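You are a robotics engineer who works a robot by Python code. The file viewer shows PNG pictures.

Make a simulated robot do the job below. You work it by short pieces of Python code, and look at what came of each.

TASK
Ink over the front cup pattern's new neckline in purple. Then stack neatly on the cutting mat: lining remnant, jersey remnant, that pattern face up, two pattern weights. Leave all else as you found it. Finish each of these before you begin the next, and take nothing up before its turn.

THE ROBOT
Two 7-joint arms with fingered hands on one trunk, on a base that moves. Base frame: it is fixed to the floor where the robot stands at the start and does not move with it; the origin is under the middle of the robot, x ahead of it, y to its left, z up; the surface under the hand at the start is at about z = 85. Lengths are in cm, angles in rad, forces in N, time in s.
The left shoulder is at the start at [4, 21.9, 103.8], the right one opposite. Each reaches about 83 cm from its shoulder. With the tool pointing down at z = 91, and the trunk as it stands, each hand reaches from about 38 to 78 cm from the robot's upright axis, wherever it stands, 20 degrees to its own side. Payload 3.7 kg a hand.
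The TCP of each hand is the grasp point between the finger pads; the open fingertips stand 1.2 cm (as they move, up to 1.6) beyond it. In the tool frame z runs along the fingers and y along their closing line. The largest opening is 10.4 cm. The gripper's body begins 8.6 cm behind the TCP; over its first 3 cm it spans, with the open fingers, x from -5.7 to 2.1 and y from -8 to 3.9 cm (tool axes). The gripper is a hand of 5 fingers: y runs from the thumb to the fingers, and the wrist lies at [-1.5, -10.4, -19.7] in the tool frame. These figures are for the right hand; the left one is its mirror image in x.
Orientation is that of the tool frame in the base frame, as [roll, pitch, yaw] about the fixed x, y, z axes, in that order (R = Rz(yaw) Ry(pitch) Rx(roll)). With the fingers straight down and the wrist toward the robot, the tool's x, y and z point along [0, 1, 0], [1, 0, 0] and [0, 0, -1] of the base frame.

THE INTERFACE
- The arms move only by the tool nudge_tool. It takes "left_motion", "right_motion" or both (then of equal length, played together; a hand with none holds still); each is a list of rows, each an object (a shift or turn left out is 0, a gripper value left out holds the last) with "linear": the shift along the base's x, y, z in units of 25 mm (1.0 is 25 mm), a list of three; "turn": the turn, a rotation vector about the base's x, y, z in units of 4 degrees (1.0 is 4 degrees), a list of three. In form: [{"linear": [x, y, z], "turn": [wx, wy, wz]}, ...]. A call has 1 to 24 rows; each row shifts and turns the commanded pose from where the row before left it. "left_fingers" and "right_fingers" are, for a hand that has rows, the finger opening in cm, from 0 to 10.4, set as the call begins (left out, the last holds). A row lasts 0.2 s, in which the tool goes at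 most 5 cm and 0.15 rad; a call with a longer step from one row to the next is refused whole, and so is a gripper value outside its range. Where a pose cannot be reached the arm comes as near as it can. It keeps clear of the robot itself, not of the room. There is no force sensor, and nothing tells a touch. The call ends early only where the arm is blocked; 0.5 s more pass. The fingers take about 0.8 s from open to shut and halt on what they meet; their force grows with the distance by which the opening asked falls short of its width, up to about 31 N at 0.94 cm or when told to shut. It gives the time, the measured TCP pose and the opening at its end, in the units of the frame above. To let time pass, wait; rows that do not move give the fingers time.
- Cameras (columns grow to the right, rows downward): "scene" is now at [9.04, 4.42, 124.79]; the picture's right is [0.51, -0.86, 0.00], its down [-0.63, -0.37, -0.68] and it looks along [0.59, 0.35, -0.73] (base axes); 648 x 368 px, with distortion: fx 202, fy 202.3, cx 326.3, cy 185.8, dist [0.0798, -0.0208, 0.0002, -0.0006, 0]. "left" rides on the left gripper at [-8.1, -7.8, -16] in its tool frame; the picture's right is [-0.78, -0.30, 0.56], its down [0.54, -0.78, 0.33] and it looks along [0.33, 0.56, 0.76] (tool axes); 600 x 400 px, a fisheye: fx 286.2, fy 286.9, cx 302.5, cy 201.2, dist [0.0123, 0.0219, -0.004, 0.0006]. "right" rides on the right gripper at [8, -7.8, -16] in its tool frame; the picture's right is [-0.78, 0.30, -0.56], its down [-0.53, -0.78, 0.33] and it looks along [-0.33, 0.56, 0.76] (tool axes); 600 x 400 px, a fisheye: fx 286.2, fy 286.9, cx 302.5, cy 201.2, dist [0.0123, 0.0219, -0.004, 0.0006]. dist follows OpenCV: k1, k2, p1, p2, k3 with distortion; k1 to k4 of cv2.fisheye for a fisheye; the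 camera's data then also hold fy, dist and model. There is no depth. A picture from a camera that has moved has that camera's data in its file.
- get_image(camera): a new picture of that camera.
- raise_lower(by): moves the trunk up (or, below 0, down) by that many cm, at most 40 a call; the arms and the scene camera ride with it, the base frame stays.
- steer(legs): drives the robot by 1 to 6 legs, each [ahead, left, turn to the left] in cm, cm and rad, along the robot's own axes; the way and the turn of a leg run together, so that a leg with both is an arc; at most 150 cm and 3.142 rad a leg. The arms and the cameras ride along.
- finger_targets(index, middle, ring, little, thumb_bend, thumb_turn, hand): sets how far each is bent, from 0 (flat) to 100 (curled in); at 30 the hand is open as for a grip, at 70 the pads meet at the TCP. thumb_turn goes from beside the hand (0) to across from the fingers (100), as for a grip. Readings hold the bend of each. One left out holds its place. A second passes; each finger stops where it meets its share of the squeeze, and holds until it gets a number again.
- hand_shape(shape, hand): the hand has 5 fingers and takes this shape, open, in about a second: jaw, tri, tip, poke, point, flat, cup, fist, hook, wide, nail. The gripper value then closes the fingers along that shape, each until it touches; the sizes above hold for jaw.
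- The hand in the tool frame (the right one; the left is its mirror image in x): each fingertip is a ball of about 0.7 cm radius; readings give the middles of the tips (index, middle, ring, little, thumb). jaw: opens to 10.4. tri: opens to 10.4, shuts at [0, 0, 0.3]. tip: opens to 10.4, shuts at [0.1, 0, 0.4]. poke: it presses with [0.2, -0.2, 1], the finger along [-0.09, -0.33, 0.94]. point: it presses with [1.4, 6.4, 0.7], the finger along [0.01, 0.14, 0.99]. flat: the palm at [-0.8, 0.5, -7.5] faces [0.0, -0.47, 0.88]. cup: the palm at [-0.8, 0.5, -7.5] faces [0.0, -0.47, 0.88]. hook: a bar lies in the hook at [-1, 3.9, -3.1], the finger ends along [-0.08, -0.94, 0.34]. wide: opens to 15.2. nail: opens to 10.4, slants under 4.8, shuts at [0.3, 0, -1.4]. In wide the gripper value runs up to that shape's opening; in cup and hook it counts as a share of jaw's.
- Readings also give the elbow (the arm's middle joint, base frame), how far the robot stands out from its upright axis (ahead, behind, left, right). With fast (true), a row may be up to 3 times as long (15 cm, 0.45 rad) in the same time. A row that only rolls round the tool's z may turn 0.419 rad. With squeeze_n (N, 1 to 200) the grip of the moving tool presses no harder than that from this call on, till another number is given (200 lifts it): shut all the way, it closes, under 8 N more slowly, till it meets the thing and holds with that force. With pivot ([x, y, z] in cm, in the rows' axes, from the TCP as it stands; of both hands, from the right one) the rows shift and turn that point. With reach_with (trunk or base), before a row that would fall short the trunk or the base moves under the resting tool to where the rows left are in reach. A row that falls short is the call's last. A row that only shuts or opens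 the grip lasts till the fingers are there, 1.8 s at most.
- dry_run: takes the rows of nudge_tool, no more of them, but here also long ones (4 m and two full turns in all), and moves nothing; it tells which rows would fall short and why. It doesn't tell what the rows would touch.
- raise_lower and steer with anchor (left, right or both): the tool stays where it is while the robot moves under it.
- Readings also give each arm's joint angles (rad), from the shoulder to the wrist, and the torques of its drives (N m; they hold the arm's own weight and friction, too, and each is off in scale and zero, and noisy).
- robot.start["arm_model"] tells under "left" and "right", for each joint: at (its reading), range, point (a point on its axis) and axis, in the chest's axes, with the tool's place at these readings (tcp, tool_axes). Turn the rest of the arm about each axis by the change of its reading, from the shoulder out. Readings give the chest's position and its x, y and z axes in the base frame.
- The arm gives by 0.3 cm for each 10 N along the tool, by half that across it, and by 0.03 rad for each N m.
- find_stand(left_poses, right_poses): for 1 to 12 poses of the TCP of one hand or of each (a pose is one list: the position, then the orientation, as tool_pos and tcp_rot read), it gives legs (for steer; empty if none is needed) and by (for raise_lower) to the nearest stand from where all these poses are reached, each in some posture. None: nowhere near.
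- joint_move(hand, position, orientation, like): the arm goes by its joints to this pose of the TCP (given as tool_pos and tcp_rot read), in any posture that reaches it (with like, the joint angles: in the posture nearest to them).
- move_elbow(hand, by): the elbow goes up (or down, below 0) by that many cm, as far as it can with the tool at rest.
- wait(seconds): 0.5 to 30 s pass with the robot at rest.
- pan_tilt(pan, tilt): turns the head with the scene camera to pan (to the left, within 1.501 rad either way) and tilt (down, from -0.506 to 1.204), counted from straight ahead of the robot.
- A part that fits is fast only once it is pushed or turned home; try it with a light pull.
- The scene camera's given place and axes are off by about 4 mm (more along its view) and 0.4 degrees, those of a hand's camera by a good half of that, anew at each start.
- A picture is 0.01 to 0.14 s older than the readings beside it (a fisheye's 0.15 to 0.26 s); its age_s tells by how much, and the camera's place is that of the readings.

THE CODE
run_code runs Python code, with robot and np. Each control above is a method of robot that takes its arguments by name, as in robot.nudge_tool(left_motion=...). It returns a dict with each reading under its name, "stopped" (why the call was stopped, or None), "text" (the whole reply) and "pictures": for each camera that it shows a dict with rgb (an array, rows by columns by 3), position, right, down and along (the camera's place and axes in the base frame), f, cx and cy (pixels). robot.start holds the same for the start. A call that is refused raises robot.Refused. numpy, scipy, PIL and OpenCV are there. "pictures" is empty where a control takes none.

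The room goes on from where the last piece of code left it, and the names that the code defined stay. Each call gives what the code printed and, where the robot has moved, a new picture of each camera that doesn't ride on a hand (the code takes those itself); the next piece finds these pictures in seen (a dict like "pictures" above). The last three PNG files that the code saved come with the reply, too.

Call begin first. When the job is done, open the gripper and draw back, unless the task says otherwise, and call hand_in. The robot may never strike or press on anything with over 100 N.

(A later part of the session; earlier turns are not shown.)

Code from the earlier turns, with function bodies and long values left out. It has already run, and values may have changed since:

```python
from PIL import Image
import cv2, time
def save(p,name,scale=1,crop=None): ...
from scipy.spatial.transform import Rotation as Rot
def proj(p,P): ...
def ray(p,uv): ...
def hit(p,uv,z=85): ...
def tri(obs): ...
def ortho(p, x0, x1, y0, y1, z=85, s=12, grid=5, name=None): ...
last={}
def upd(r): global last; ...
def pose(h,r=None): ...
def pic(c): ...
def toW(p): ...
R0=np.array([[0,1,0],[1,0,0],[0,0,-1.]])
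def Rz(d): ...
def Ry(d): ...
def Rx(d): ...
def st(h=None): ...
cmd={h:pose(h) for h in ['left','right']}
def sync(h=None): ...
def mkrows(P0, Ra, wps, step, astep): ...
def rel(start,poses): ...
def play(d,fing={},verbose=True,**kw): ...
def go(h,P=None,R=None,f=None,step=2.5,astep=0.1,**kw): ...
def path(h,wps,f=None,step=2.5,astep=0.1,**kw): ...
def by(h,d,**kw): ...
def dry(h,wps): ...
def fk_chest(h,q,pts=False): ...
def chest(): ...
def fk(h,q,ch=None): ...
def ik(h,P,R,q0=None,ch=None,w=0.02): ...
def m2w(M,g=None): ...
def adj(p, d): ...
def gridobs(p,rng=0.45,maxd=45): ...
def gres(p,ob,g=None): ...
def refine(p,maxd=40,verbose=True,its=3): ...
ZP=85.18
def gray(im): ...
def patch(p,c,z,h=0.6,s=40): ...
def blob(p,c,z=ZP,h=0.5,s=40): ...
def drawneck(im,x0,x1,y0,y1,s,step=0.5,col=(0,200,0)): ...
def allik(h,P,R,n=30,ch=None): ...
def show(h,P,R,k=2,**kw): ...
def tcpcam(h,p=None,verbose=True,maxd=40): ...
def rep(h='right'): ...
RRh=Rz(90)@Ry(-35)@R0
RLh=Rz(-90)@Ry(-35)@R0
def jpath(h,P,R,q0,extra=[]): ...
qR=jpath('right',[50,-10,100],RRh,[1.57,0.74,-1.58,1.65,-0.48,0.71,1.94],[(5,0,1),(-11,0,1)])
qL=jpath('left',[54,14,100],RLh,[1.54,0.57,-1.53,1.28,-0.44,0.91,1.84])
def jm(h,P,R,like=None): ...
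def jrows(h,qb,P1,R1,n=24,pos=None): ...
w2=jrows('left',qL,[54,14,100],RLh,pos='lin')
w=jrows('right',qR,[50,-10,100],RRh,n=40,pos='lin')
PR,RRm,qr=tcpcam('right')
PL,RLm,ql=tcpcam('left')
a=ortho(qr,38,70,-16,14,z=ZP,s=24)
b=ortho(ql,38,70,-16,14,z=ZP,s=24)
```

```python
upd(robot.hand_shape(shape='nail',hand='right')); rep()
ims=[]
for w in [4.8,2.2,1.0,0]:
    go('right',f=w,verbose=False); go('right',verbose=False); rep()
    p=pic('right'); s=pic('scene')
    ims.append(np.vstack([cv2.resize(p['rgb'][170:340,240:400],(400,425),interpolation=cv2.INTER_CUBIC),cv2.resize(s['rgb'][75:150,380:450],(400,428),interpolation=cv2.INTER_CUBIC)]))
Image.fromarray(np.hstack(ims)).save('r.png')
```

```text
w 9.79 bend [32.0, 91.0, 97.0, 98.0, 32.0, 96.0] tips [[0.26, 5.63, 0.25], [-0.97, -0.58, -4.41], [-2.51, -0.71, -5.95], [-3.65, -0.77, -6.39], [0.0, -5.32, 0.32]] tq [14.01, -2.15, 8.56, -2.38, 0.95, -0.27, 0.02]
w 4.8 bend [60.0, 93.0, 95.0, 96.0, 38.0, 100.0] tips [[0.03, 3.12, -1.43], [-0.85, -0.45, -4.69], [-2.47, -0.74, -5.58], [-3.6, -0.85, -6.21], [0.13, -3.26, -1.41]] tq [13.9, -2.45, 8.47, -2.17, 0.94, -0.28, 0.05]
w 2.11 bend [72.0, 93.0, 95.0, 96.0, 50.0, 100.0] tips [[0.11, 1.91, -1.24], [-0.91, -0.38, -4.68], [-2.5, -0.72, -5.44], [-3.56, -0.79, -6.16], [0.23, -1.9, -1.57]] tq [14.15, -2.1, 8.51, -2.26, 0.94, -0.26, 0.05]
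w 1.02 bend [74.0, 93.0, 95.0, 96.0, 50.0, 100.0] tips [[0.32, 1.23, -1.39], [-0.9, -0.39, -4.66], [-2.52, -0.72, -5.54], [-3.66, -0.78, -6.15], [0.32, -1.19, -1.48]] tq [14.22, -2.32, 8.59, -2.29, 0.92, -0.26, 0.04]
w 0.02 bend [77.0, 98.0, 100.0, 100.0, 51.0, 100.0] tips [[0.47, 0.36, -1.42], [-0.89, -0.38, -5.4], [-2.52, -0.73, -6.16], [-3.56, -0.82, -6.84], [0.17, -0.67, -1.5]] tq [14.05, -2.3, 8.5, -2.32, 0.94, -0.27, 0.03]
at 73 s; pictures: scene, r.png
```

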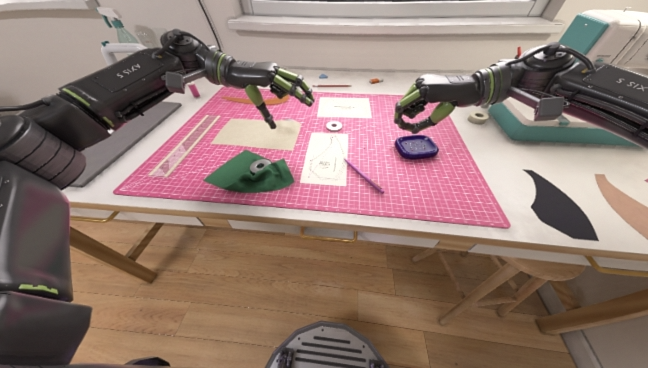

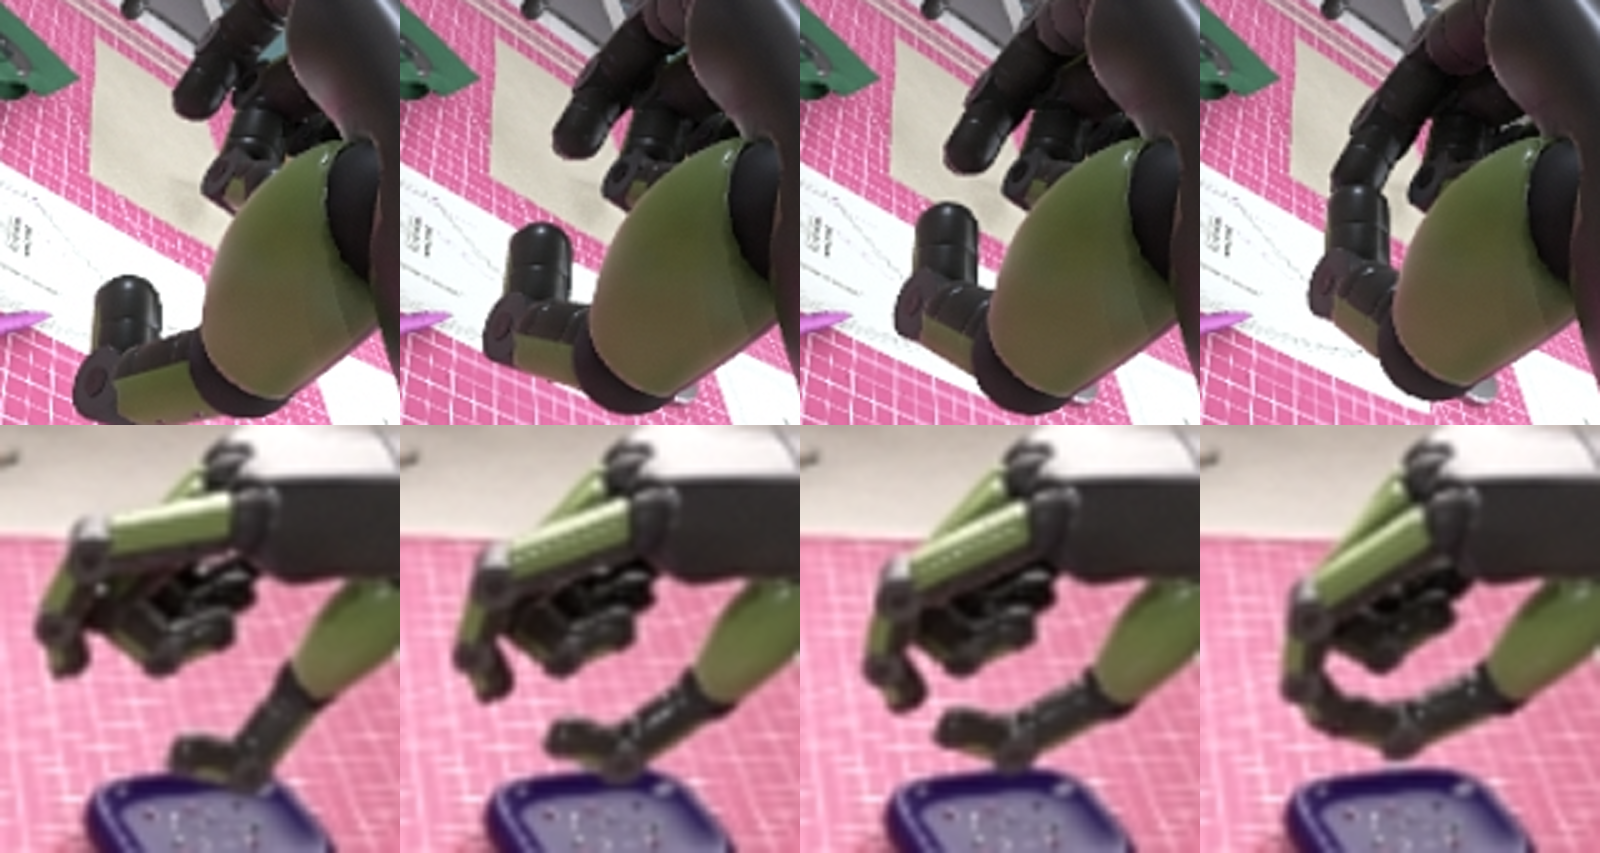

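```python
tipP,e=tri([(qr,(524/2-.25,591/2-.25)),(ql,(741/2-.25,544/2-.25))]); print(tipP,e)
rearP,e=tri([(qr,(296/2-.25,629/2-.25)),(ql,(851/2-.25,378/2-.25))]); print(rearP,e)
d=(tipP-rearP); print(np.linalg.norm(d),np.degrees(np.arctan2(d[1],d[0])))
com=tipP-d/np.linalg.norm(d)*8.7; print(com)
RLp=Rz(-50)@R0
show('left',[com[0],com[1],86],RLp,5,n=24)
def frame(xd,zd):
    x=np.array(xd,float);x/=np.linalg.norm(x); z=np.array(zd,float); z-=x*(z@x); z/=np.linalg.norm(z); return np.c_[x,np.cross(z,x),z]
for dd in [(0,0,-1),(0.4,0.3,-0.87),(0.5,0,-.87),(0,.5,-.87)]:
    dd=np.array(dd)/np.linalg.norm(dd); PLh=np.array([48,0,98.])
    for yl,yr in [(-90,50),(-100,70)]:
        RL=frame(dd,Rz(yl)@[1,0,0]); RR=frame(dd,Rz(yr)@[1,0,0])
        print(dd,yl,yr); print(' L'); show('left',PLh,RL,2,n=12); print(' R'); show('right',PLh+4.4*dd,RR,2,n=12)
```

```text
[56.16  0.82 85.67] [array([-1. , -0.1]), array([-0.9,  0.1])]
[44.17 -9.58 85.73] [array([0.4, 0.2]), array([ 0.2, -0.1])]
15.875548309124472 40.926425268933976
[49.59 -4.88 85.7 ]
   margin 0.68 [ 1.28  0.31 -1.13  1.68  1.08 -1.33  0.38] elbow [33.84 29.79 95.86] wrist [ 44.02   4.09 105.72]
   margin 0.44 [ 1.05  0.16 -0.82  1.68  0.86 -1.57  0.21] elbow [32.21 25.48 89.47] wrist [ 44.02   4.09 105.72]
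   margin 0.42 [ 1.77  0.37 -1.76  1.68 -1.73  0.86 -2.59] elbow [ 33.96  31.42 109.41] wrist [ 44.03   4.09 105.72]
   margin 0.37 [ 0.99  0.09 -0.72  1.68  0.77 -1.64  0.14] elbow [31.39 23.45 87.64] wrist [ 44.02   4.09 105.72]
   margin 0.32 [ 1.45  0.36 -1.36  1.68 -1.94  1.16 -2.68] elbow [ 34.31  31.35 100.81] wrist [ 44.03   4.09 105.72]
[ 0.  0. -1.] -90 50
 L
   margin 0.43 [ 0.69  0.71 -0.74  2.08 -2.23  0.42 -1.43] elbow [21.1  41.47 85.64] wrist [37.56 19.72 96.49]
   margin 0.43 [ 0.65  0.67 -0.68  2.08 -2.19  0.46 -1.51] elbow [20.78 40.59 84.45] wrist [37.56 19.72 96.49]
 R
   margin 0.67 [ 0.98  0.81 -1.08  1.85 -0.58  0.62  0.25] elbow [ 24.05 -43.7   91.69] wrist [ 43.32 -21.83  95.1 ]
   margin 0.67 [ 0.88  0.76 -0.94  1.85 -0.73  0.68  0.37] elbow [ 23.53 -42.73  89.38] wrist [ 43.32 -21.83  95.1 ]
[ 0.  0. -1.] -100 70
 L
   margin 0.57 [ 0.47  0.18 -0.16  1.94  1.3  -1.05  0.96] elbow [20.06 27.33 77.  ] wrist [41.13 21.23 96.5 ]
   margin 0.57 [ 0.73  0.69 -0.72  1.94 -1.55  0.45 -2.07] elbow [22.12 41.09 86.21] wrist [41.14 21.24 96.49]
 R
   margin 0.89 [ 1.19  0.69 -1.27  1.49 -0.31  1.12  0.03] elbow [ 28.34 -40.68  94.83] wrist [ 51.07 -22.12  95.1 ]
   margin 0.86 [ 1.11  0.67 -1.14  1.49 -0.42  1.14  0.11] elbow [ 27.99 -40.12  92.95] wrist [ 51.07 -22.12  95.1 ]
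[ 0.4   0.3  -0.87] -90 50
 L
   margin 0.39 [ 0.7   0.7  -0.73  2.13 -2.44  0.45 -1.74] elbow [21.39 41.33 85.75] wrist [36.65 19.27 97.69]
   margin 0.39 [ 0.68  0.68 -0.7   2.13 -2.41  0.46 -1.79] elbow [21.25 40.9  85.17] wrist [36.65 19.27 97.69]
 R
   margin 0.94 [ 1.22  0.71 -1.59  1.58  0.37  0.89 -1.05] elbow [ 28.12 -41.01  94.9 ] wrist [ 46.95 -19.81  87.35]
   margin 0.93 [ 0.89  0.64 -1.1   1.58 -0.13  0.86 -0.68] elbow [ 25.29 -39.6   87.78] wrist [ 46.95 -19.81  87.35]
[ 0.4   0.3  -0.87] -100 70
 L
   margin 0.49 [ 0.56  0.37 -0.32  2.03  1.19 -0.9   0.73] elbow [21.62 32.79 79.79] wrist [39.63 20.68 99.55]
   margin 0.49 [ 0.56  0.36 -0.31  2.03  1.18 -0.92  0.72] elbow [21.58 32.39 79.58] wrist [39.63 20.68 99.55]
 R
   margin 0.69 [ 1.38  0.55 -1.69  1.23  0.13  1.32 -0.81] elbow [ 31.77 -36.92  98.32] wrist [ 54.71 -20.24  90.76]
   margin 0.66 [ 1.08  0.51 -1.14  1.23 -0.32  1.35 -0.52] elbow [ 29.88 -35.88  91.16] wrist [ 54.71 -20.24  90.76]
[ 0.5   0.   -0.87] -90 50
 L
   margin 0.57 [ 0.79  0.77 -1.    1.95 -2.21 -0.15 -1.86] elbow [21.84 42.74 87.88] wrist [39.7  19.72 91.49]
   margin 0.57 [ 0.69  0.72 -0.87  1.95  0.22  0.1   1.94] elbow [21.   41.59 85.67] wrist [39.69 19.72 91.49]
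 R
   margin 0.83 [ 1.13  0.78 -1.28  1.69 -0.34  0.73 -0.49] elbow [ 26.09 -42.99  94.18] wrist [ 46.7  -22.1   93.91]
   margin 0.83 [ 0.96  0.73 -1.03  1.69 -0.59  0.79 -0.31] elbow [ 25.22 -41.79  90.45] wrist [ 46.7  -22.1   93.91]
[ 0.5   0.   -0.87] -100 70
 L
   margin 0.65 [ 0.93  0.8  -1.09  1.86  0.17  0.24  2.12] elbow [23.4  43.34 90.7 ] wrist [42.38 21.07 93.03]
   margin 0.65 [ 0.93  0.8  -1.09  1.86  0.17  0.24  2.13] elbow [23.39 43.33 90.67] wrist [42.38 21.07 93.03]
 R
   margin 0.83 [ 1.25  0.65 -1.27  1.41 -0.48  1.17 -0.35] elbow [ 29.55 -39.64  96.14] wrist [ 52.93 -21.96  97.49]
   margin 0.81 [ 1.19  0.63 -1.16  1.41 -0.56  1.2  -0.3 ] elbow [ 29.36 -39.21  94.68] wrist [ 52.93 -21.96  97.49]
[ 0.    0.5  -0.87] -90 50
 L
   margin 0.41 [ 0.73  0.28 -0.34  2.11  0.86 -1.42  1.27] elbow [26.04 30.03 82.43] wrist [ 37.55  17.84 106.52]
   margin 0.41 [ 0.83  0.48 -0.52  2.11  0.94 -1.23  1.42] elbow [26.43 35.57 85.94] wrist [ 37.55  17.84 106.52]
 R
   margin 0.77 [ 1.03  0.71 -1.47  1.74  0.65  0.78 -0.96] elbow [ 26.04 -41.16  90.86] wrist [ 41.78 -17.15  84.8 ]
   margin 0.77 [ 0.51  0.48 -0.71  1.74 -0.35  0.7  -0.19] elbow [ 19.48 -35.44  79.41] wrist [ 41.78 -17.15  84.8 ]
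[ 0.    0.5  -0.87] -100 70
 L
   margin 0.57 [ 0.82  0.32 -0.35  1.94  1.13 -1.42  1.16] elbow [27.53 31.35 84.65] wrist [ 41.69  19.31 107.37]
   margin 0.57 [ 1.13  0.71 -0.88  1.94 -1.76  0.93 -1.81] elbow [27.3  41.42 94.49] wrist [ 41.69  19.31 107.36]
 R
   margin 0.80 [ 0.87  0.5  -1.06  1.36 -0.07  1.21 -0.37] elbow [ 26.72 -35.64  85.98] wrist [ 49.99 -17.84  84.41]
   margin 0.78 [ 0.78  0.45 -0.89  1.36 -0.23  1.22 -0.26] elbow [ 25.67 -34.25  83.83] wrist [ 49.99 -17.84  84.41]
at 73 s; pictures: none, as the robot has not moved
```

```python
c,C=chest()
for dz in [0,8]:
    ch=(c+[0,0,dz],C); print('=== dz',dz)
    print('L pick'); show('left',[49.6,-4.9,85.5],Rz(-49)@R0,3,n=16,ch=ch)
    for yaw in [-49,-70]:
        print('yaw',yaw)
        RL=Rz(yaw)@Ry(-45)@R0; RR=Rz(yaw)@Ry(55)@R0; PL_=np.array([49,-3,90.5])
        print(' L'); show('left',PL_,RL,3,n=14,ch=ch); print(' R'); show('right',PL_+4.4*RL[:,0],RR,3,n=14,ch=ch)
```

```text
=== dz 0
L pick
   margin 0.66 [ 1.25  0.3  -1.12  1.69  1.04 -1.34  0.39] elbow [33.69 29.58 95.13] wrist [ 43.88   3.97 105.22]
   margin 0.46 [ 1.06  0.17 -0.85  1.69  0.86 -1.54  0.24] elbow [32.22 25.91 89.6 ] wrist [ 43.88   3.97 105.22]
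   margin 0.45 [ 1.75  0.37 -1.75  1.69 -1.76  0.87 -2.56] elbow [ 34.07  31.4  108.86] wrist [ 43.88   3.98 105.22]
yaw -49
 L
   margin 0.40 [ 0.55  0.35 -0.56  2.11  0.67 -0.85  0.08] elbow [21.19 31.81 79.06] wrist [36.14 14.08 97.06]
   margin 0.40 [ 0.58  0.4  -0.61  2.11  0.66 -0.82  0.14] elbow [21.71 33.14 80.02] wrist [36.14 14.08 97.06]
   margin 0.40 [ 1.03  0.71 -1.19  2.11  0.32 -0.55  0.89] elbow [26.16 41.16 91.67] wrist [36.14 14.08 97.06]
 R
   margin 0.53 [ 1.91  0.18 -2.04  0.99 -0.76  1.45 -1.63] elbow [ 34.31 -26.05 113.33] wrist [ 57.86  -8.78 110.38]
   margin 0.42 [ 1.75  0.23 -1.68  0.99 -1.08  1.59 -1.53] elbow [ 35.15 -27.32 109.03] wrist [ 57.86  -8.78 110.38]
   margin 0.40 [ 1.73  0.23 -1.66  0.99 -1.1   1.6  -1.52] elbow [ 35.2  -27.36 108.68] wrist [ 57.86  -8.78 110.38]
yaw -70
 L
   margin 0.66 [ 0.69  0.44 -0.58  1.86  1.45 -0.82 -0.52] elbow [23.98 34.48 82.6 ] wrist [43.12 17.56 97.06]
   margin 0.66 [ 1.41  0.77 -1.59  1.86 -0.48  0.14  1.89] elbow [ 27.96  42.51 100.15] wrist [43.12 17.56 97.05]
   margin 0.66 [ 1.46  0.77 -1.65  1.86 -0.23  0.12  1.66] elbow [ 28.12  42.47 101.03] wrist [43.12 17.56 97.05]
 R
   margin 0.55 [ 1.75  0.38 -1.67  1.21 -1.13  1.46 -1.1 ] elbow [ 34.02 -31.84 109.05] wrist [ 55.2  -11.57 110.38]
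   margin 0.41 [ 2.01  0.29 -2.16  1.21 -0.7   1.24 -1.28] elbow [ 32.65 -29.49 116.01] wrist [ 55.2  -11.57 110.38]
   margin 0.30 [ 1.5   0.35 -1.21  1.21 -1.48  1.71 -1.03] elbow [ 34.7  -30.98 102.36] wrist [ 55.2  -11.57 110.38]
=== dz 8
L pick
   margin 0.65 [ 0.98  0.25 -1.01  1.67  0.82 -1.33  0.26] elbow [30.51 28.17 95.37] wrist [ 43.88   3.97 105.22]
   margin 0.58 [ 0.87  0.18 -0.86  1.67  0.73 -1.42  0.16] elbow [29.05 25.95 92.63] wrist [ 43.88   3.97 105.22]
   margin 0.56 [ 0.85  0.16 -0.83  1.67  0.71 -1.44  0.14] elbow [28.77 25.5  92.19] wrist [ 43.88   3.97 105.22]
yaw -49
 L
   margin 0.50 [ 0.36  0.34 -0.57  2.01  0.7  -0.65 -0.13] elbow [16.33 31.57 84.28] wrist [36.14 14.08 97.06]
   margin 0.50 [ 0.39  0.39 -0.62  2.01  0.67 -0.62 -0.06] elbow [17.   32.83 85.07] wrist [36.14 14.08 97.06]
   margin 0.50 [ 0.91  0.71 -1.29  2.01 -0.05 -0.41  1.12] elbow [24.41 40.99 96.75] wrist [36.14 14.08 97.06]
 R
   margin 0.56 [ 1.63  0.24 -1.76  1.02 -1.11  1.45 -1.56] elbow [ 35.5  -27.55 113.41] wrist [ 57.86  -8.78 110.38]
   margin 0.54 [ 1.62  0.24 -1.72  1.02 -1.15  1.46 -1.55] elbow [ 35.51 -27.63 112.94] wrist [ 57.86  -8.78 110.38]
   margin 0.46 [ 1.79  0.18 -2.1   1.02 -0.79  1.3  -1.66] elbow [ 35.23 -25.97 117.71] wrist [ 57.86  -8.78 110.38]
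yaw -70
 L
   margin 0.75 [ 0.52  0.39 -0.55  1.76  1.51 -0.79 -0.79] elbow [20.31 33.07 87.02] wrist [43.12 17.56 97.06]
   margin 0.75 [ 1.11  0.73 -1.45  1.76 -0.5   0.19  1.68] elbow [ 26.64  41.5  101.17] wrist [43.12 17.56 97.05]
   margin 0.75 [ 1.15  0.73 -1.5   1.76 -0.32  0.18  1.52] elbow [ 26.97  41.57 102.01] wrist [43.11 17.56 97.05]
 R
   margin 0.69 [ 1.64  0.38 -1.74  1.24 -1.18  1.31 -1.13] elbow [ 34.37 -32.01 113.49] wrist [ 55.2  -11.57 110.38]
   margin 0.42 [ 1.36  0.36 -1.25  1.24 -1.56  1.59 -1.07] elbow [ 34.05 -31.47 106.16] wrist [ 55.2  -11.57 110.38]
   margin 0.38 [ 1.33  0.35 -1.19  1.24 -1.61  1.62 -1.07] elbow [ 33.95 -31.14 105.21] wrist [ 55.2  -11.57 110.38]
at 73 s; pictures: none, as the robot has not moved
```

```python
upd(robot.raise_lower(by=8)); sync(); st()
upd(robot.hand_shape(shape='tri',hand='right'))
RRt=Rz(-60)@Ry(55)@R0
q,e,_=ik('right',np.array([55,-22,102.]),RRt,[1.64,0.38,-1.74,1.24,-1.18,1.31,-1.13]); print(q,e)
try: jm('right',[55,-22,102],RRt,q)
except robot.Refused as e:
    print(e); w=jrows('right',q,[55,-22,102],RRt,pos='lin'); dry('right',w)
upd(robot.hand_shape(shape='nail',hand='left'))
RLp=Rz(-49.1)@R0
q,e,_=ik('left',np.array([49.6,-2,98.]),RLp,[1.3,0.35,-1.2,1.67,1.1,-1.3,0.4]); print(q,e)
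try: jm('left',[49.6,-2,98.],RLp,q)
except robot.Refused as e:
    print(e); w=jrows('left',q,[49.6,-2,98.],RLp); dry('left',w)
```

```text
left [ 54.12  13.95 107.9 ] rel [-27.57 -27.4  -86.88] w 10.21 tri q [1.637, 0.785, -1.464, 1.176, -0.405, 1.255, 1.854] elbow [ 27.64  42.74 113.65]
right [ 49.9  -10.37 107.93] rel [ 27.64 -27.2   87.25] w 0.02 nail q [1.862, 0.852, -1.812, 1.449, -0.18, 1.033, 1.773] elbow [ 25.42 -44.57 117.5 ]
[ 1.81  0.62 -1.69  0.94 -1.12  1.76 -1.72] 0.0034716770584156268
right [ 55.08 -21.93 101.88] rel [ 28.6   49.66 -55.45] w 9.61 tri q [1.801, 0.621, -1.662, 0.939, -1.136, 1.772, -1.719] elbow [ 30.41 -38.56 117.67]
t 80.2
[ 1.38  0.39 -1.12  1.72  1.19 -1.36  0.39] 0.0003052947856296467
left [49.56 -1.94 97.94] rel [  0.02  -0.37 -49.21] w 10.18 nail q [1.388, 0.396, -1.141, 1.73, 1.196, -1.347, 0.393] elbow [ 33.51  32.2  107.22]
t 85.8
at 86 s; pictures: scene
```

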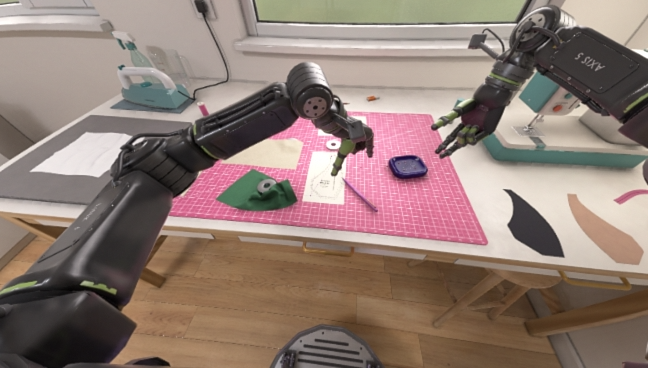

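```python
go('left',[49.75,-4.7,87.5],f=2.1); upd(robot.wait(seconds=0.5)); rep('left')
P,R,q=tcpcam('left'); print(P,pose('left')[0]); st('left')
def tips(h,P,R): return P+np.array(last[h+'_fingertips'])@R.T
print(tips('left',P,R)[[0,4]])
save(q,'l.png',2); ortho(q,40,60,-14,6,z=85.7,s=40,name='o1.png');
```

```text
left at [49.71 -4.73 87.35] err [-0.04 -0.03 -0.15] aerr [-0.03 -0.02 -0.11] w 2.84 t 89.3
w 1.99 bend [74.0, 94.0, 96.0, 97.0, 50.0, 100.0] tips [[-0.4, 1.21, -1.63], [0.93, -0.31, -4.73], [2.51, -0.65, -5.63], [3.68, -0.8, -6.26], [-0.34, -1.63, -1.52]] tq [16.0, -1.0, 6.06, 2.73, -0.28, 0.62, -0.04]
n 360 res 0.03 dpos [ 0.16 -0.22 -0.13] drot [ 0.08 -0.01  0.08]
[49.87 -4.98 87.24] [49.71 -4.73 87.36]
left [49.71 -4.73 87.36] rel [ -0.01  -0.03 -49.21] w 1.99 nail q [1.206, 0.34, -1.25, 1.676, 0.995, -1.189, 0.403] elbow [ 33.02  30.79 101.39]
[[50.36 -6.15 88.87]
 [48.55 -3.96 88.75]]
at 90 s; pictures: scene, l.png, o1.png
```

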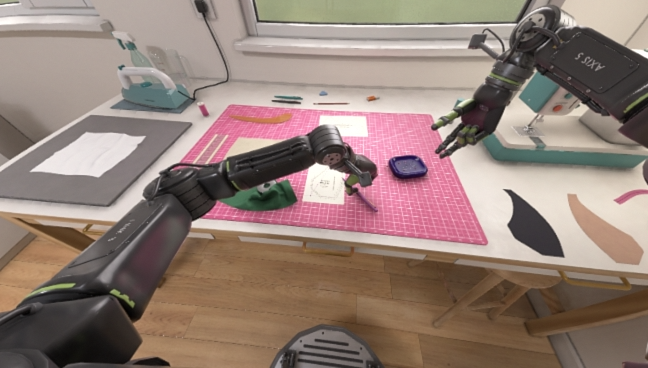

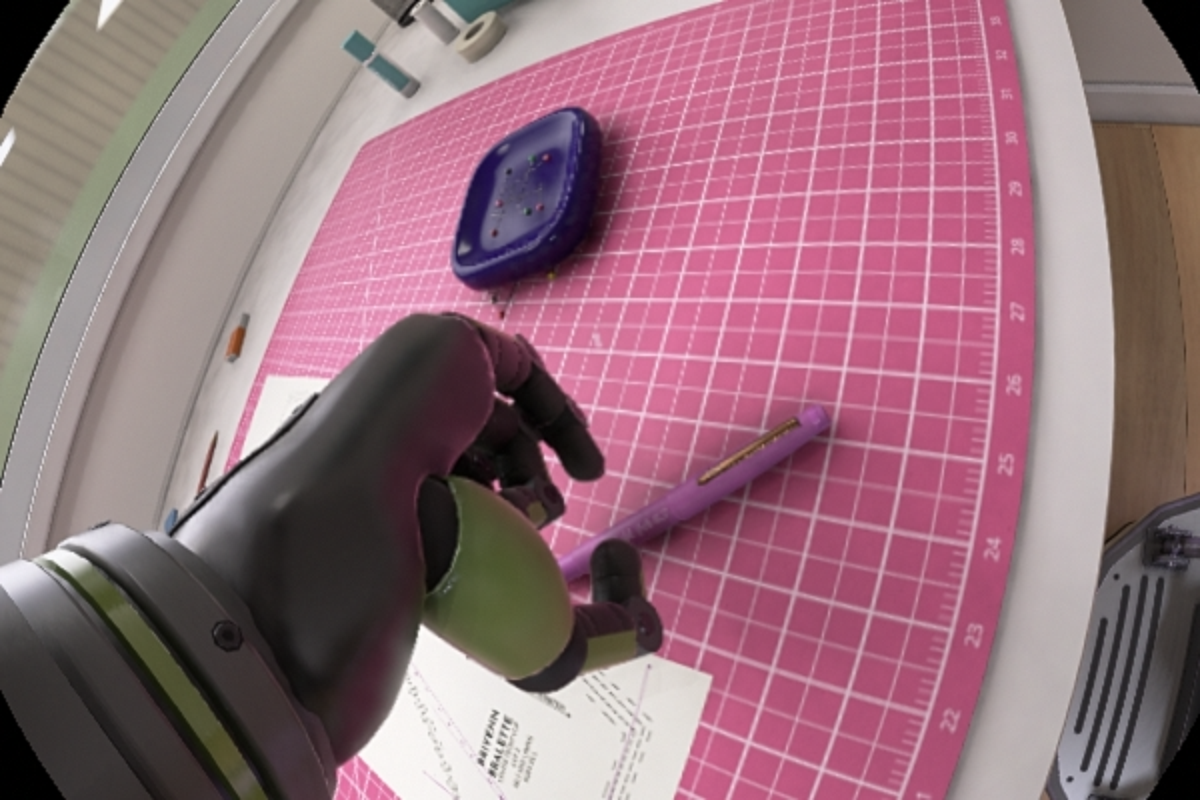

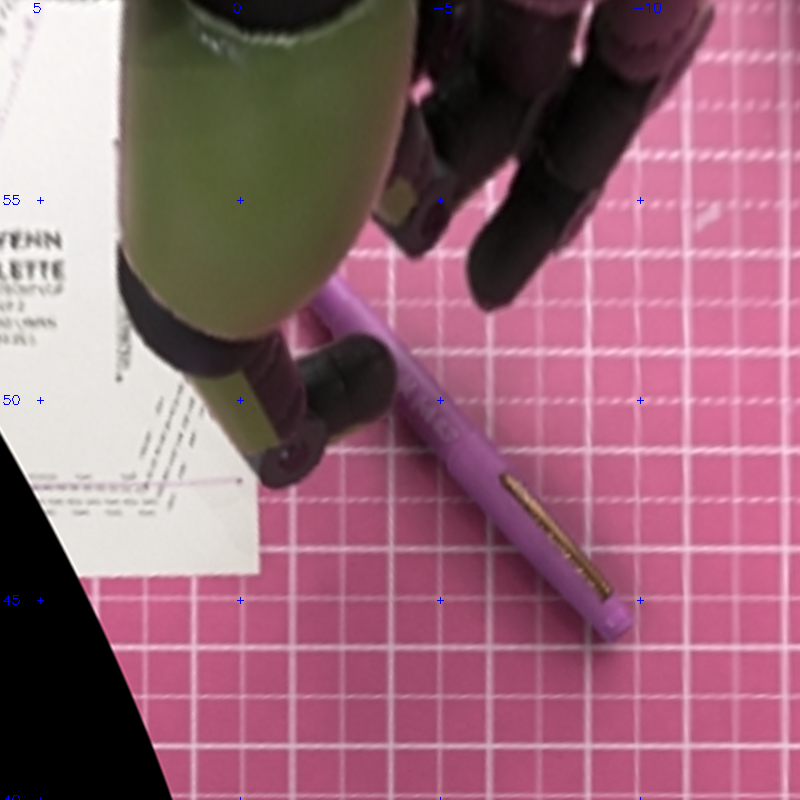

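```python
def jac(h):
    q=np.array(last[h+'_joint angles']); p,R,_=fk(h,q); J=np.zeros((6,7))
    for i in range(7):
        dq=q.copy(); dq[i]+=1e-4; p2,R2,_=fk(h,dq); J[:3,i]=(p2-p)/1e-4/100; J[3:,i]=Rot.from_matrix(R2@R.T).as_rotvec()/1e-4
    return J
def tq(h): return np.array(last[h+'_joint torques'])
SIG=np.array([.3,.3,.15,.15,.04,.04,.03])
def force(h,t0,off=None):
    J=jac(h); Jv=J[:3]
    if off is not None: Jv=Jv+np.cross(J[3:].T,np.array(off)/100).T
    return np.linalg.lstsq(Jv.T/SIG[:,None],-(tq(h)-t0)/SIG,rcond=None)[0]
def descend(h,zmin,dz=0.15,thr=2.0,off=None,verbose=True):
    by(h,[0,0,-dz],verbose=False); t0=tq(h)
    while cmd[h][0][2]>zmin+1e-6:
        by(h,[0,0,-min(dz,cmd[h][0][2]-zmin)],verbose=False); F=force(h,t0,off)
        if verbose: print('cmd z %.2f read %.2f'%(cmd[h][0][2],pose(h)[0][2]),'F',F)
        if F[2]>thr: return True
    return False
go('left',[49.85,-4.6,85.6],step=0.8)
descend('left',84.2); rep('left')
P,R,q=tcpcam('left'); print(P,tips('left',P,R)[[0,4]])
save(q,'l.png',4,crop=(220,180,430,360))
```

```text
left at [49.81 -4.71 85.56] err [-0.04 -0.11 -0.04] aerr [-0.03 -0.02 -0.11] w 2.08 t 92.8
cmd z 85.30 read 85.47 F [-0.06  0.24  0.26]
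cmd z 85.15 read 85.22 F [-0.15  0.1   0.14]
cmd z 85.00 read 84.87 F [ 0.1  -0.07 -0.01]
cmd z 84.85 read 84.87 F [-0.12  0.04 -0.02]
cmd z 84.70 read 84.68 F [ 0.42  0.09 -0.26]
cmd z 84.55 read 84.59 F [ 1.44 -1.08 -0.88]
cmd z 84.40 read 84.54 F [0.11 0.45 2.76]
w 2.15 bend [72.0, 93.0, 95.0, 96.0, 50.0, 100.0] tips [[-0.28, 1.75, -1.38], [0.86, -0.37, -4.69], [2.51, -0.64, -5.51], [3.65, -0.82, -6.28], [-0.25, -1.93, -1.51]] tq [13.83, -0.95, 5.02, 2.33, -0.22, 0.51, -0.09]
n 301 res 0.03 dpos [ 0.16 -0.15  0.02] drot [-0.1   0.09 -0.01]
[49.99 -4.76 84.54] [[50.92 -6.27 85.92]
 [48.54 -3.46 86.05]]
at 97 s; pictures: scene, l.png
```

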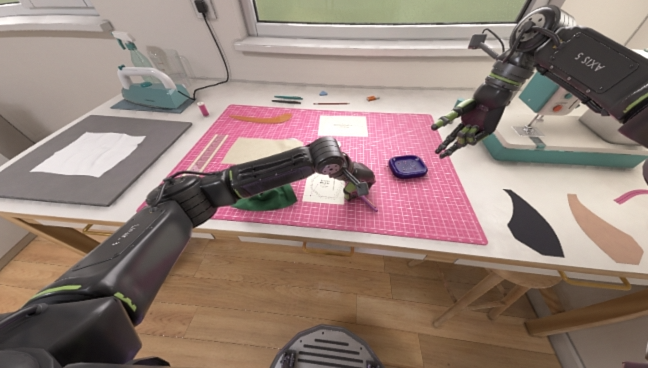

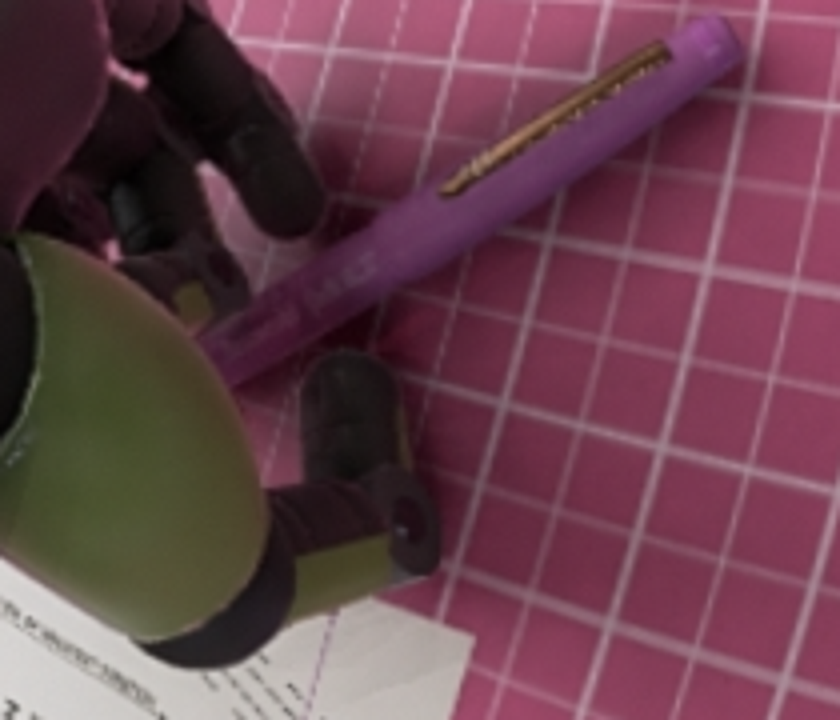

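```python
by('left',[0,0,-0.08],verbose=False)
go('left',f=0,squeeze_n=5); rep('left'); a=pic('left')
by('left',[0,0,1.6],step=0.8); rep('left'); upd(robot.wait(seconds=0.5)); b=pic('left')
upd(robot.wait(seconds=10)); rep('left'); c=pic('left')
def strip(ps,box,s,name='r.png'):
    Image.fromarray(np.hstack([cv2.resize(x['rgb'][box[1]:box[3],box[0]:box[2]],None,fx=s,fy=s,interpolation=cv2.INTER_CUBIC) for x in ps])).save(name)
strip([a,b,c],(250,180,430,340),3)
```

```text
left at [49.91 -4.76 84.52] err [ 0.06 -0.16  0.2 ] aerr [-0.08 -0.22 -0.05] w 1.01 t 100.4
w 1.01 bend [75.0, 94.0, 96.0, 98.0, 50.0, 100.0] tips [[-0.42, 1.02, -1.47], [0.92, -0.43, -4.89], [2.45, -0.74, -5.81], [3.59, -0.89, -6.39], [-0.35, -1.28, -1.67]] tq [13.6, -0.61, 4.65, 2.78, -0.11, 0.2, -0.06]
left at [49.8  -4.59 85.95] err [-0.05  0.01  0.03] aerr [ 0.01 -0.15 -0.05] w 0.58 t 101.2
w 0.58 bend [75.0, 99.0, 100.0, 100.0, 50.0, 100.0] tips [[-0.44, 0.85, -1.28], [0.89, -0.29, -5.6], [2.5, -0.72, -6.27], [3.63, -0.61, -6.9], [-0.17, -1.24, -1.5]] tq [16.15, -1.58, 6.13, 2.54, -0.23, 0.58, -0.09]
w 0.59 bend [75.0, 100.0, 100.0, 100.0, 50.0, 100.0] tips [[-0.38, 0.86, -1.38], [0.81, -0.27, -5.7], [2.48, -0.58, -6.43], [3.71, -0.58, -6.99], [-0.17, -1.24, -1.5]] tq [15.85, -1.41, 6.03, 2.9, -0.29, 0.63, -0.06]
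at 112 s; pictures: scene, r.png
```

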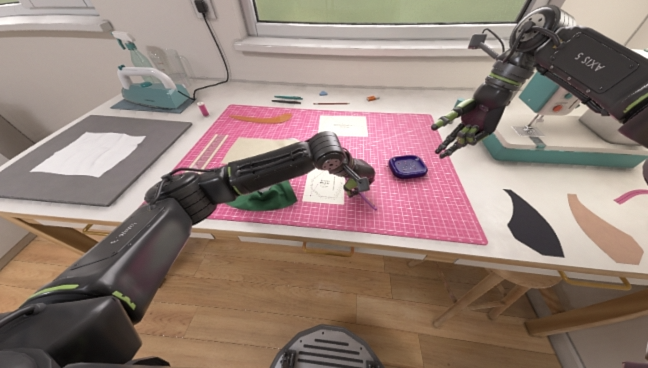

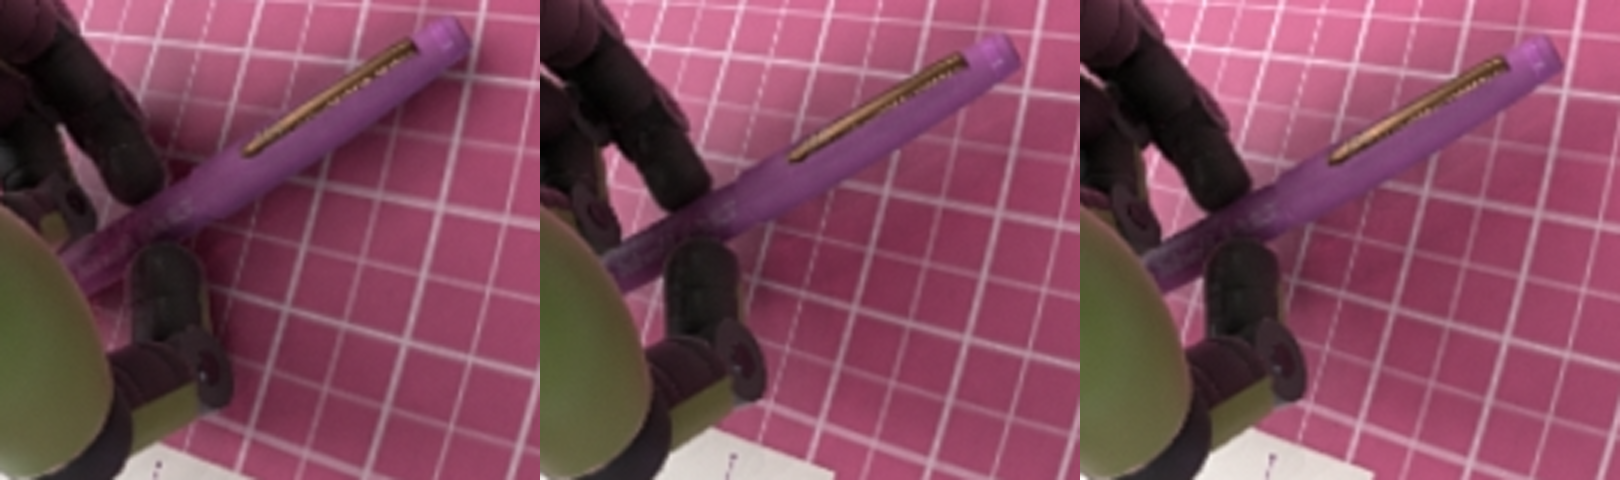

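```python
RL=Rz(-65)@Ry(-45)@R0; RR=Rz(-65)@Ry(55)@R0; PLh=np.array([47,-7,90.5])
dry('left',[([48.5,-6,88.5],Rz(-57)@Ry(-15)@R0),(PLh,RL)])
path('left',[([48.5,-6,88.5],Rz(-57)@Ry(-15)@R0),(PLh,RL)],step=1,astep=0.06); st('left'); rep('left')
Pg=PLh+RL@np.array([4.2,-0.2,-1.0]); print(Pg)
dry('right',[(Pg-RR[:,2]*6,RR),(Pg,RR)])
go('right',Pg-RR[:,2]*6,RR,f=3.5); upd(robot.wait(seconds=0.5)); st('right')
PR,RRm,qr=tcpcam('right'); PL,RLm,ql=tcpcam('left'); print(PR,PL)
save(qr,'r.png',2); save(ql,'l.png',2)
```

```text
every row is in reach
left fingertips at the last pose, as now bent (base frame): [[45.9, 10.1, 92.1], [44.0, 13.6, 94.3], [44.7, 15.3, 94.7], [45.2, 16.5, 95.0], [44.9, 11.3, 90.7]]
left at [46.99 -6.96 90.44] err [-0.01  0.04 -0.06] aerr [-0.11 -0.05  0.04] w 0.59 t 117.2
left [46.99 -6.96 90.44] rel [-25.52 -40.09 -61.42] w 0.59 nail q [0.899, 0.623, -1.222, 1.887, 1.002, -0.222, 0.037] elbow [25.54 39.03 95.6 ]
w 0.59 bend [75.0, 100.0, 100.0, 100.0, 50.0, 100.0] tips [[-0.38, 0.86, -1.38], [0.81, -0.27, -5.7], [2.48, -0.58, -6.43], [3.71, -0.58, -6.99], [-0.17, -1.24, -1.5]] tq [13.72, 0.74, 5.63, 4.19, 0.05, 1.07, 0.0]
[50.45 -4.46 91.07]
every row is in reach
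right fingertips at the last pose, as now bent (base frame): [[51.6, 12.2, 86.1], [50.3, 10.9, 86.0], [50.0, 9.0, 94.8], [49.6, 7.9, 95.3], [46.2, 16.2, 95.9]]
right at [52.56 -8.87 94.69] err [0.03 0.04 0.18] aerr [-0.22  0.02 -0.02] w 3.53 t 119.2
right [52.57 -8.89 94.71] rel [ 31.    48.63 -59.9 ] w 3.53 tri q [1.674, 0.546, -1.648, 1.278, -1.182, 1.487, -1.292] elbow [ 32.16 -36.78 114.48]
n 525 res 0.04 dpos [-0.01  0.09  0.08] drot [-0.19 -0.01 -0.01]
n 213 res 0.03 dpos [ 0.09 -0.14  0.09] drot [-0.07  0.07  0.14]
[52.51 -8.77 94.83] [47.11 -7.05 90.48]
at 120 s; pictures: scene, r.png, l.png
```

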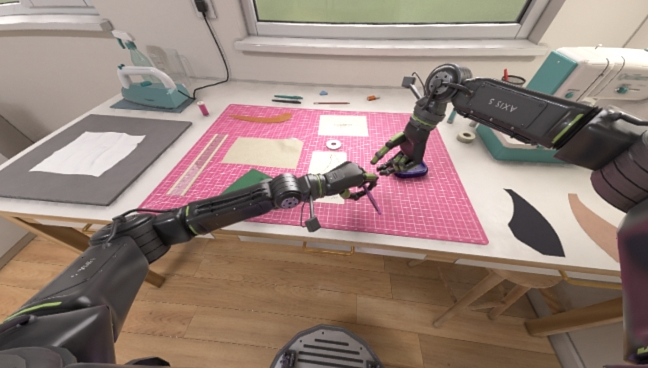

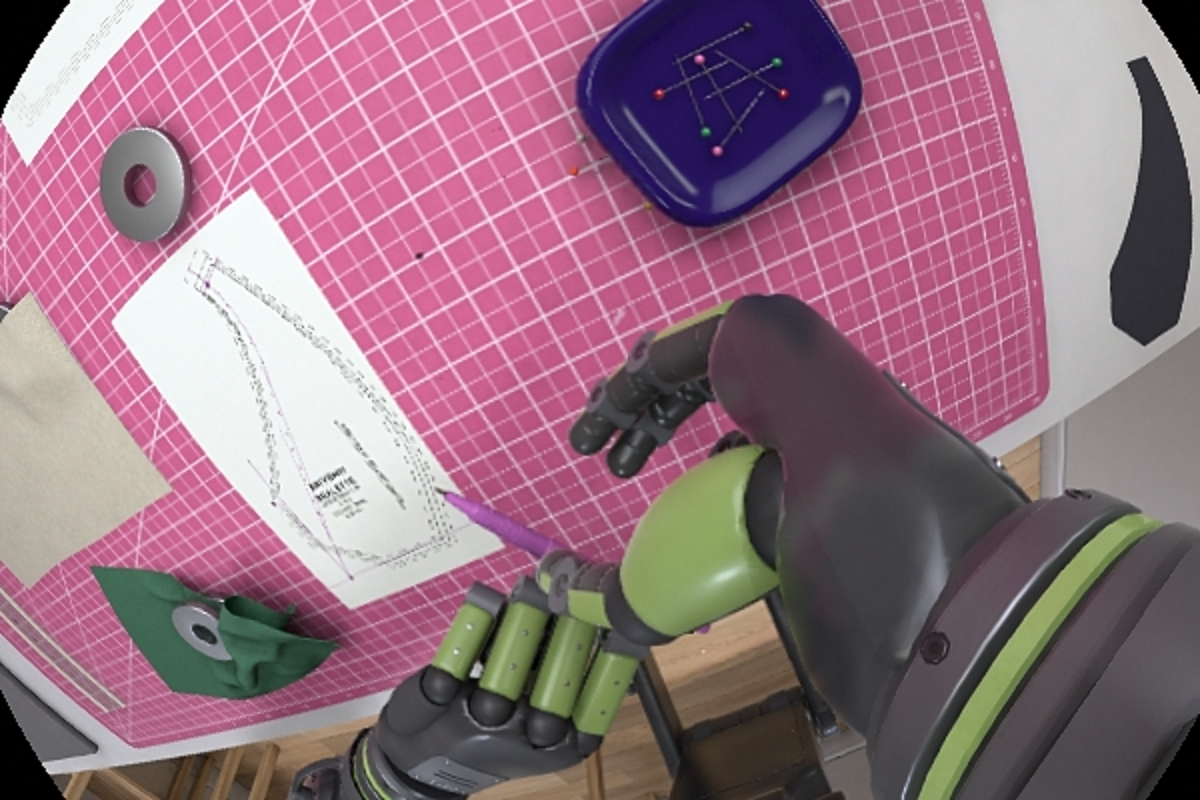

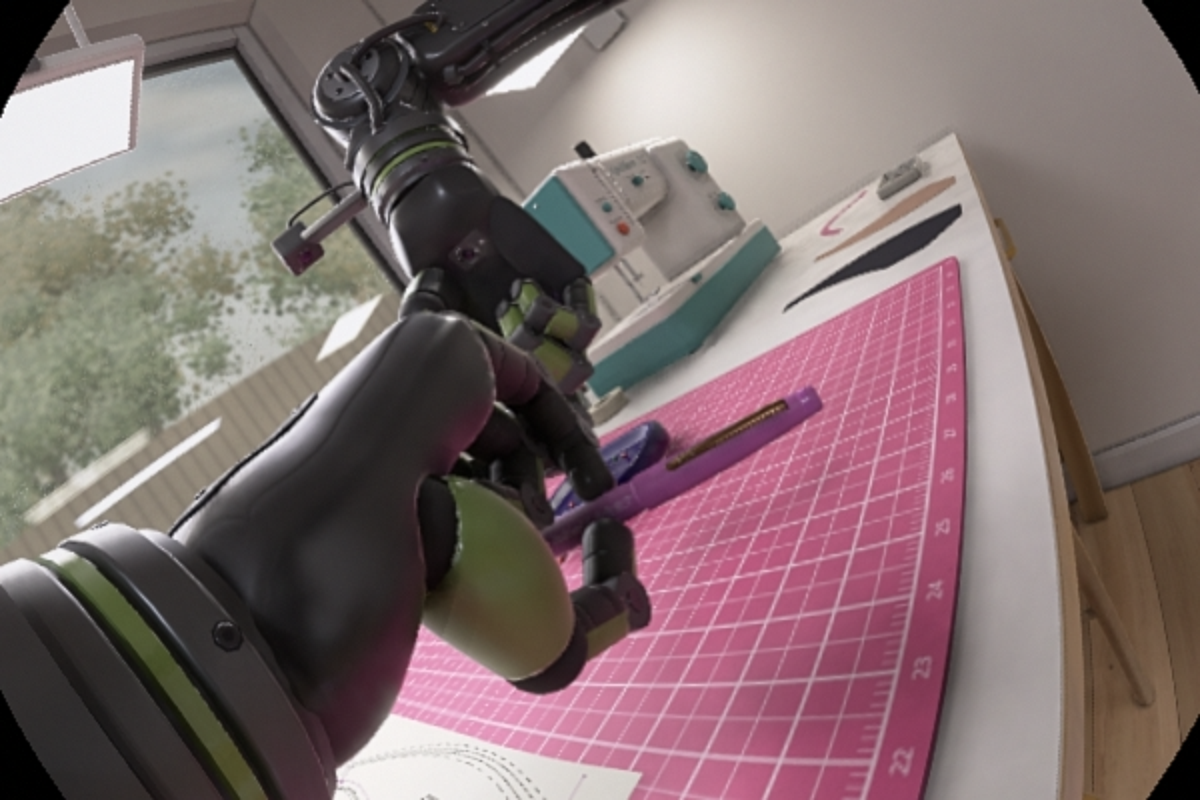

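```python
def plane(p,uvs):
    d=ray(p,np.array(uvs,float)); n=np.linalg.svd(d)[2][-1]; return n,n@p['position']
def line2(p1,u1,p2,u2):
    n1,c1=plane(p1,u1); n2,c2=plane(p2,u2); d=np.cross(n1,n2); s=np.linalg.norm(d); d/=s
    X=np.linalg.solve(np.array([n1,n2,d]),[c1,c2,0]); return X,d,s
def online(X,d,p,uv):
    r=ray(p,uv)[0]; t=np.linalg.lstsq(np.c_[d,-r],p['position']-X,rcond=None)[0]; return X+t[0]*d
X,d,s=line2(qr,np.array([(437,490),(500,523),(545,547),(703,626)])/2-.25,ql,np.array([(815,396),(640,494),(570,530)])/2-.25)
T=online(X,d,qr,np.array((437,490))/2-.25); E=online(X,d,ql,np.array((815,396))/2-.25)
print(s,T,E,np.linalg.norm(T-E)); TL=RLm.T@(T-PL); EL=RLm.T@(E-PL); print('left tool frame',TL,EL)
RL=Rz(-68)@Ry(-55)@R0; RR=Rz(-68)@Ry(92)@R0; PLh=np.array([48,-6,95.5]); Pg=PLh+RL@np.array([4.2,-0.2,-1.0])
dry('left',[(PLh,RL)]); dry('right',[(Pg-RR[:,2]*7,RR),(Pg,RR)])
print(ik('right',Pg,RR)); print(ik('left',PLh,RL))
```

```text
0.9629722267028856 [54.1  -2.64 91.37] [39.78 -9.11 90.64] 15.729591397339385
left tool frame [ 8.2  -0.09 -1.36] [-7.51 -0.78 -0.99]
every row is in reach
left fingertips at the last pose, as now bent (base frame): [[46.4, 11.5, 97.1], [44.4, 15.5, 98.6], [45.2, 17.1, 98.8], [45.7, 18.3, 99.1], [45.6, 12.7, 95.3]]
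every row is in reach
right fingertips at the last pose, as now bent (base frame): [[49.7, 15.8, 93.5], [48.5, 14.6, 93.5], [51.4, 9.2, 96.4], [51.1, 7.9, 96.5], [49.3, 15.1, 98.4]]
(array([ 1.38,  0.55, -1.41,  1.13, -0.79,  1.41, -1.48]), np.float64(0.0015137955470160655), array([[  4.27, -15.28, 111.71],
       [  4.28, -22.13, 111.69],
       [ 12.25, -27.06, 110.11],
       [ 31.96, -36.86, 106.54],
       [ 40.9 , -33.47, 106.02],
       [ 57.67, -22.75, 105.66],
       [ 55.99, -18.57, 102.51]]))
(array([ 0.67,  0.53, -0.84,  1.85,  1.67, -0.38, -0.75]), np.float64(0.014384597080872847), array([[  4.21,  14.85, 111.78],
       [  4.2 ,  21.7 , 111.8 ],
       [  9.28,  26.57, 105.39],
       [ 22.66,  36.64,  90.68],
       [ 29.55,  30.17,  92.27],
       [ 41.09,  15.09,  98.27],
       [ 43.15,  10.  ,  98.45]]))
at 120 s; pictures: scene
```

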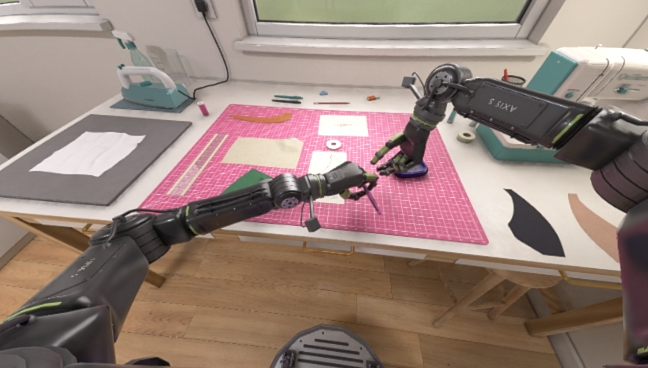

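```python
dL=(TL-EL)/np.linalg.norm(TL-EL); GL=TL-4.2*dL
dW=RL@dL; RR=frame(dW,RR[:,2]); Pg=PLh+RL@GL
go('right',Pg-RR[:,2]*8,RR,f=3.0)
go('left',PLh,RL,step=1,astep=0.05); rep('left'); st('left')
go('right',Pg-RR[:,2]*4,RR); upd(robot.wait(seconds=0.5)); st('right')
PR,RRm,qr=tcpcam('right'); PL,RLm,ql=tcpcam('left'); print(PR,PL)
print('tip pred px',proj(qr,PL+RLm@TL)*2+.5,'rear pred',proj(ql,PL+RLm@EL)*2+.5,proj(qr,PL+RLm@EL)*2+.5)
print('pen in right tool',RRm.T@(PL+RLm@TL-PR),RRm.T@(PL+RLm@EL-PR))
save(qr,'r.png',2); save(ql,'l.png',2); save(pic('scene'),'s.png',6,crop=(310,130,460,220))
```

```text
right at [ 54.21 -10.95  95.83] err [-0.03 -0.13  0.11] aerr [ 0.14  0.22 -0.34] w 3.1 t 121.6
left at [48.17 -6.14 95.45] err [ 0.17 -0.14 -0.05] aerr [ 0.2   0.33 -0.06] w 0.58 t 123.6
w 0.58 bend [75.0, 100.0, 100.0, 100.0, 50.0, 100.0] tips [[-0.38, 0.86, -1.38], [0.81, -0.27, -5.7], [2.48, -0.58, -6.43], [3.71, -0.58, -6.99], [-0.17, -1.24, -1.5]] tq [13.6, -0.5, 6.67, 2.43, 0.0, 1.03, -0.06]
left [48.17 -6.14 95.45] rel [-32.54 -47.79 -62.46] w 0.58 nail q [1.271, 0.702, -1.621, 1.854, 1.229, 0.197, 0.054] elbow [ 28.1   41.   103.73]
right at [52.74 -7.23 95.77] err [-0.01 -0.13 -0.09] aerr [ 0.1   0.15 -0.29] w 3.1 t 124.4
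right [52.72 -7.27 95.77] rel [ 56.05  78.42 -50.52] w 3.1 tri q [1.4, 0.6, -1.447, 1.077, -0.745, 1.438, -1.59] elbow [ 31.1  -38.31 107.14]
n 347 res 0.06 dpos [ 0.04 -0.15 -0.04] drot [-0.23  0.06  0.09]
n 256 res 0.04 dpos [0.06 0.01 0.16] drot [-0.12 -0.04  0.12]
[52.71 -7.44 95.79] [48.17 -6.02 95.68]
tip pred px [442.45 478.01] rear pred [809.04 396.17] [733.54 633.64]
pen in right tool [ 4.5  -0.22  4.24] [-11.23  -0.15   4.17]
at 125 s; pictures: scene, r.png, l.png, s.png
```

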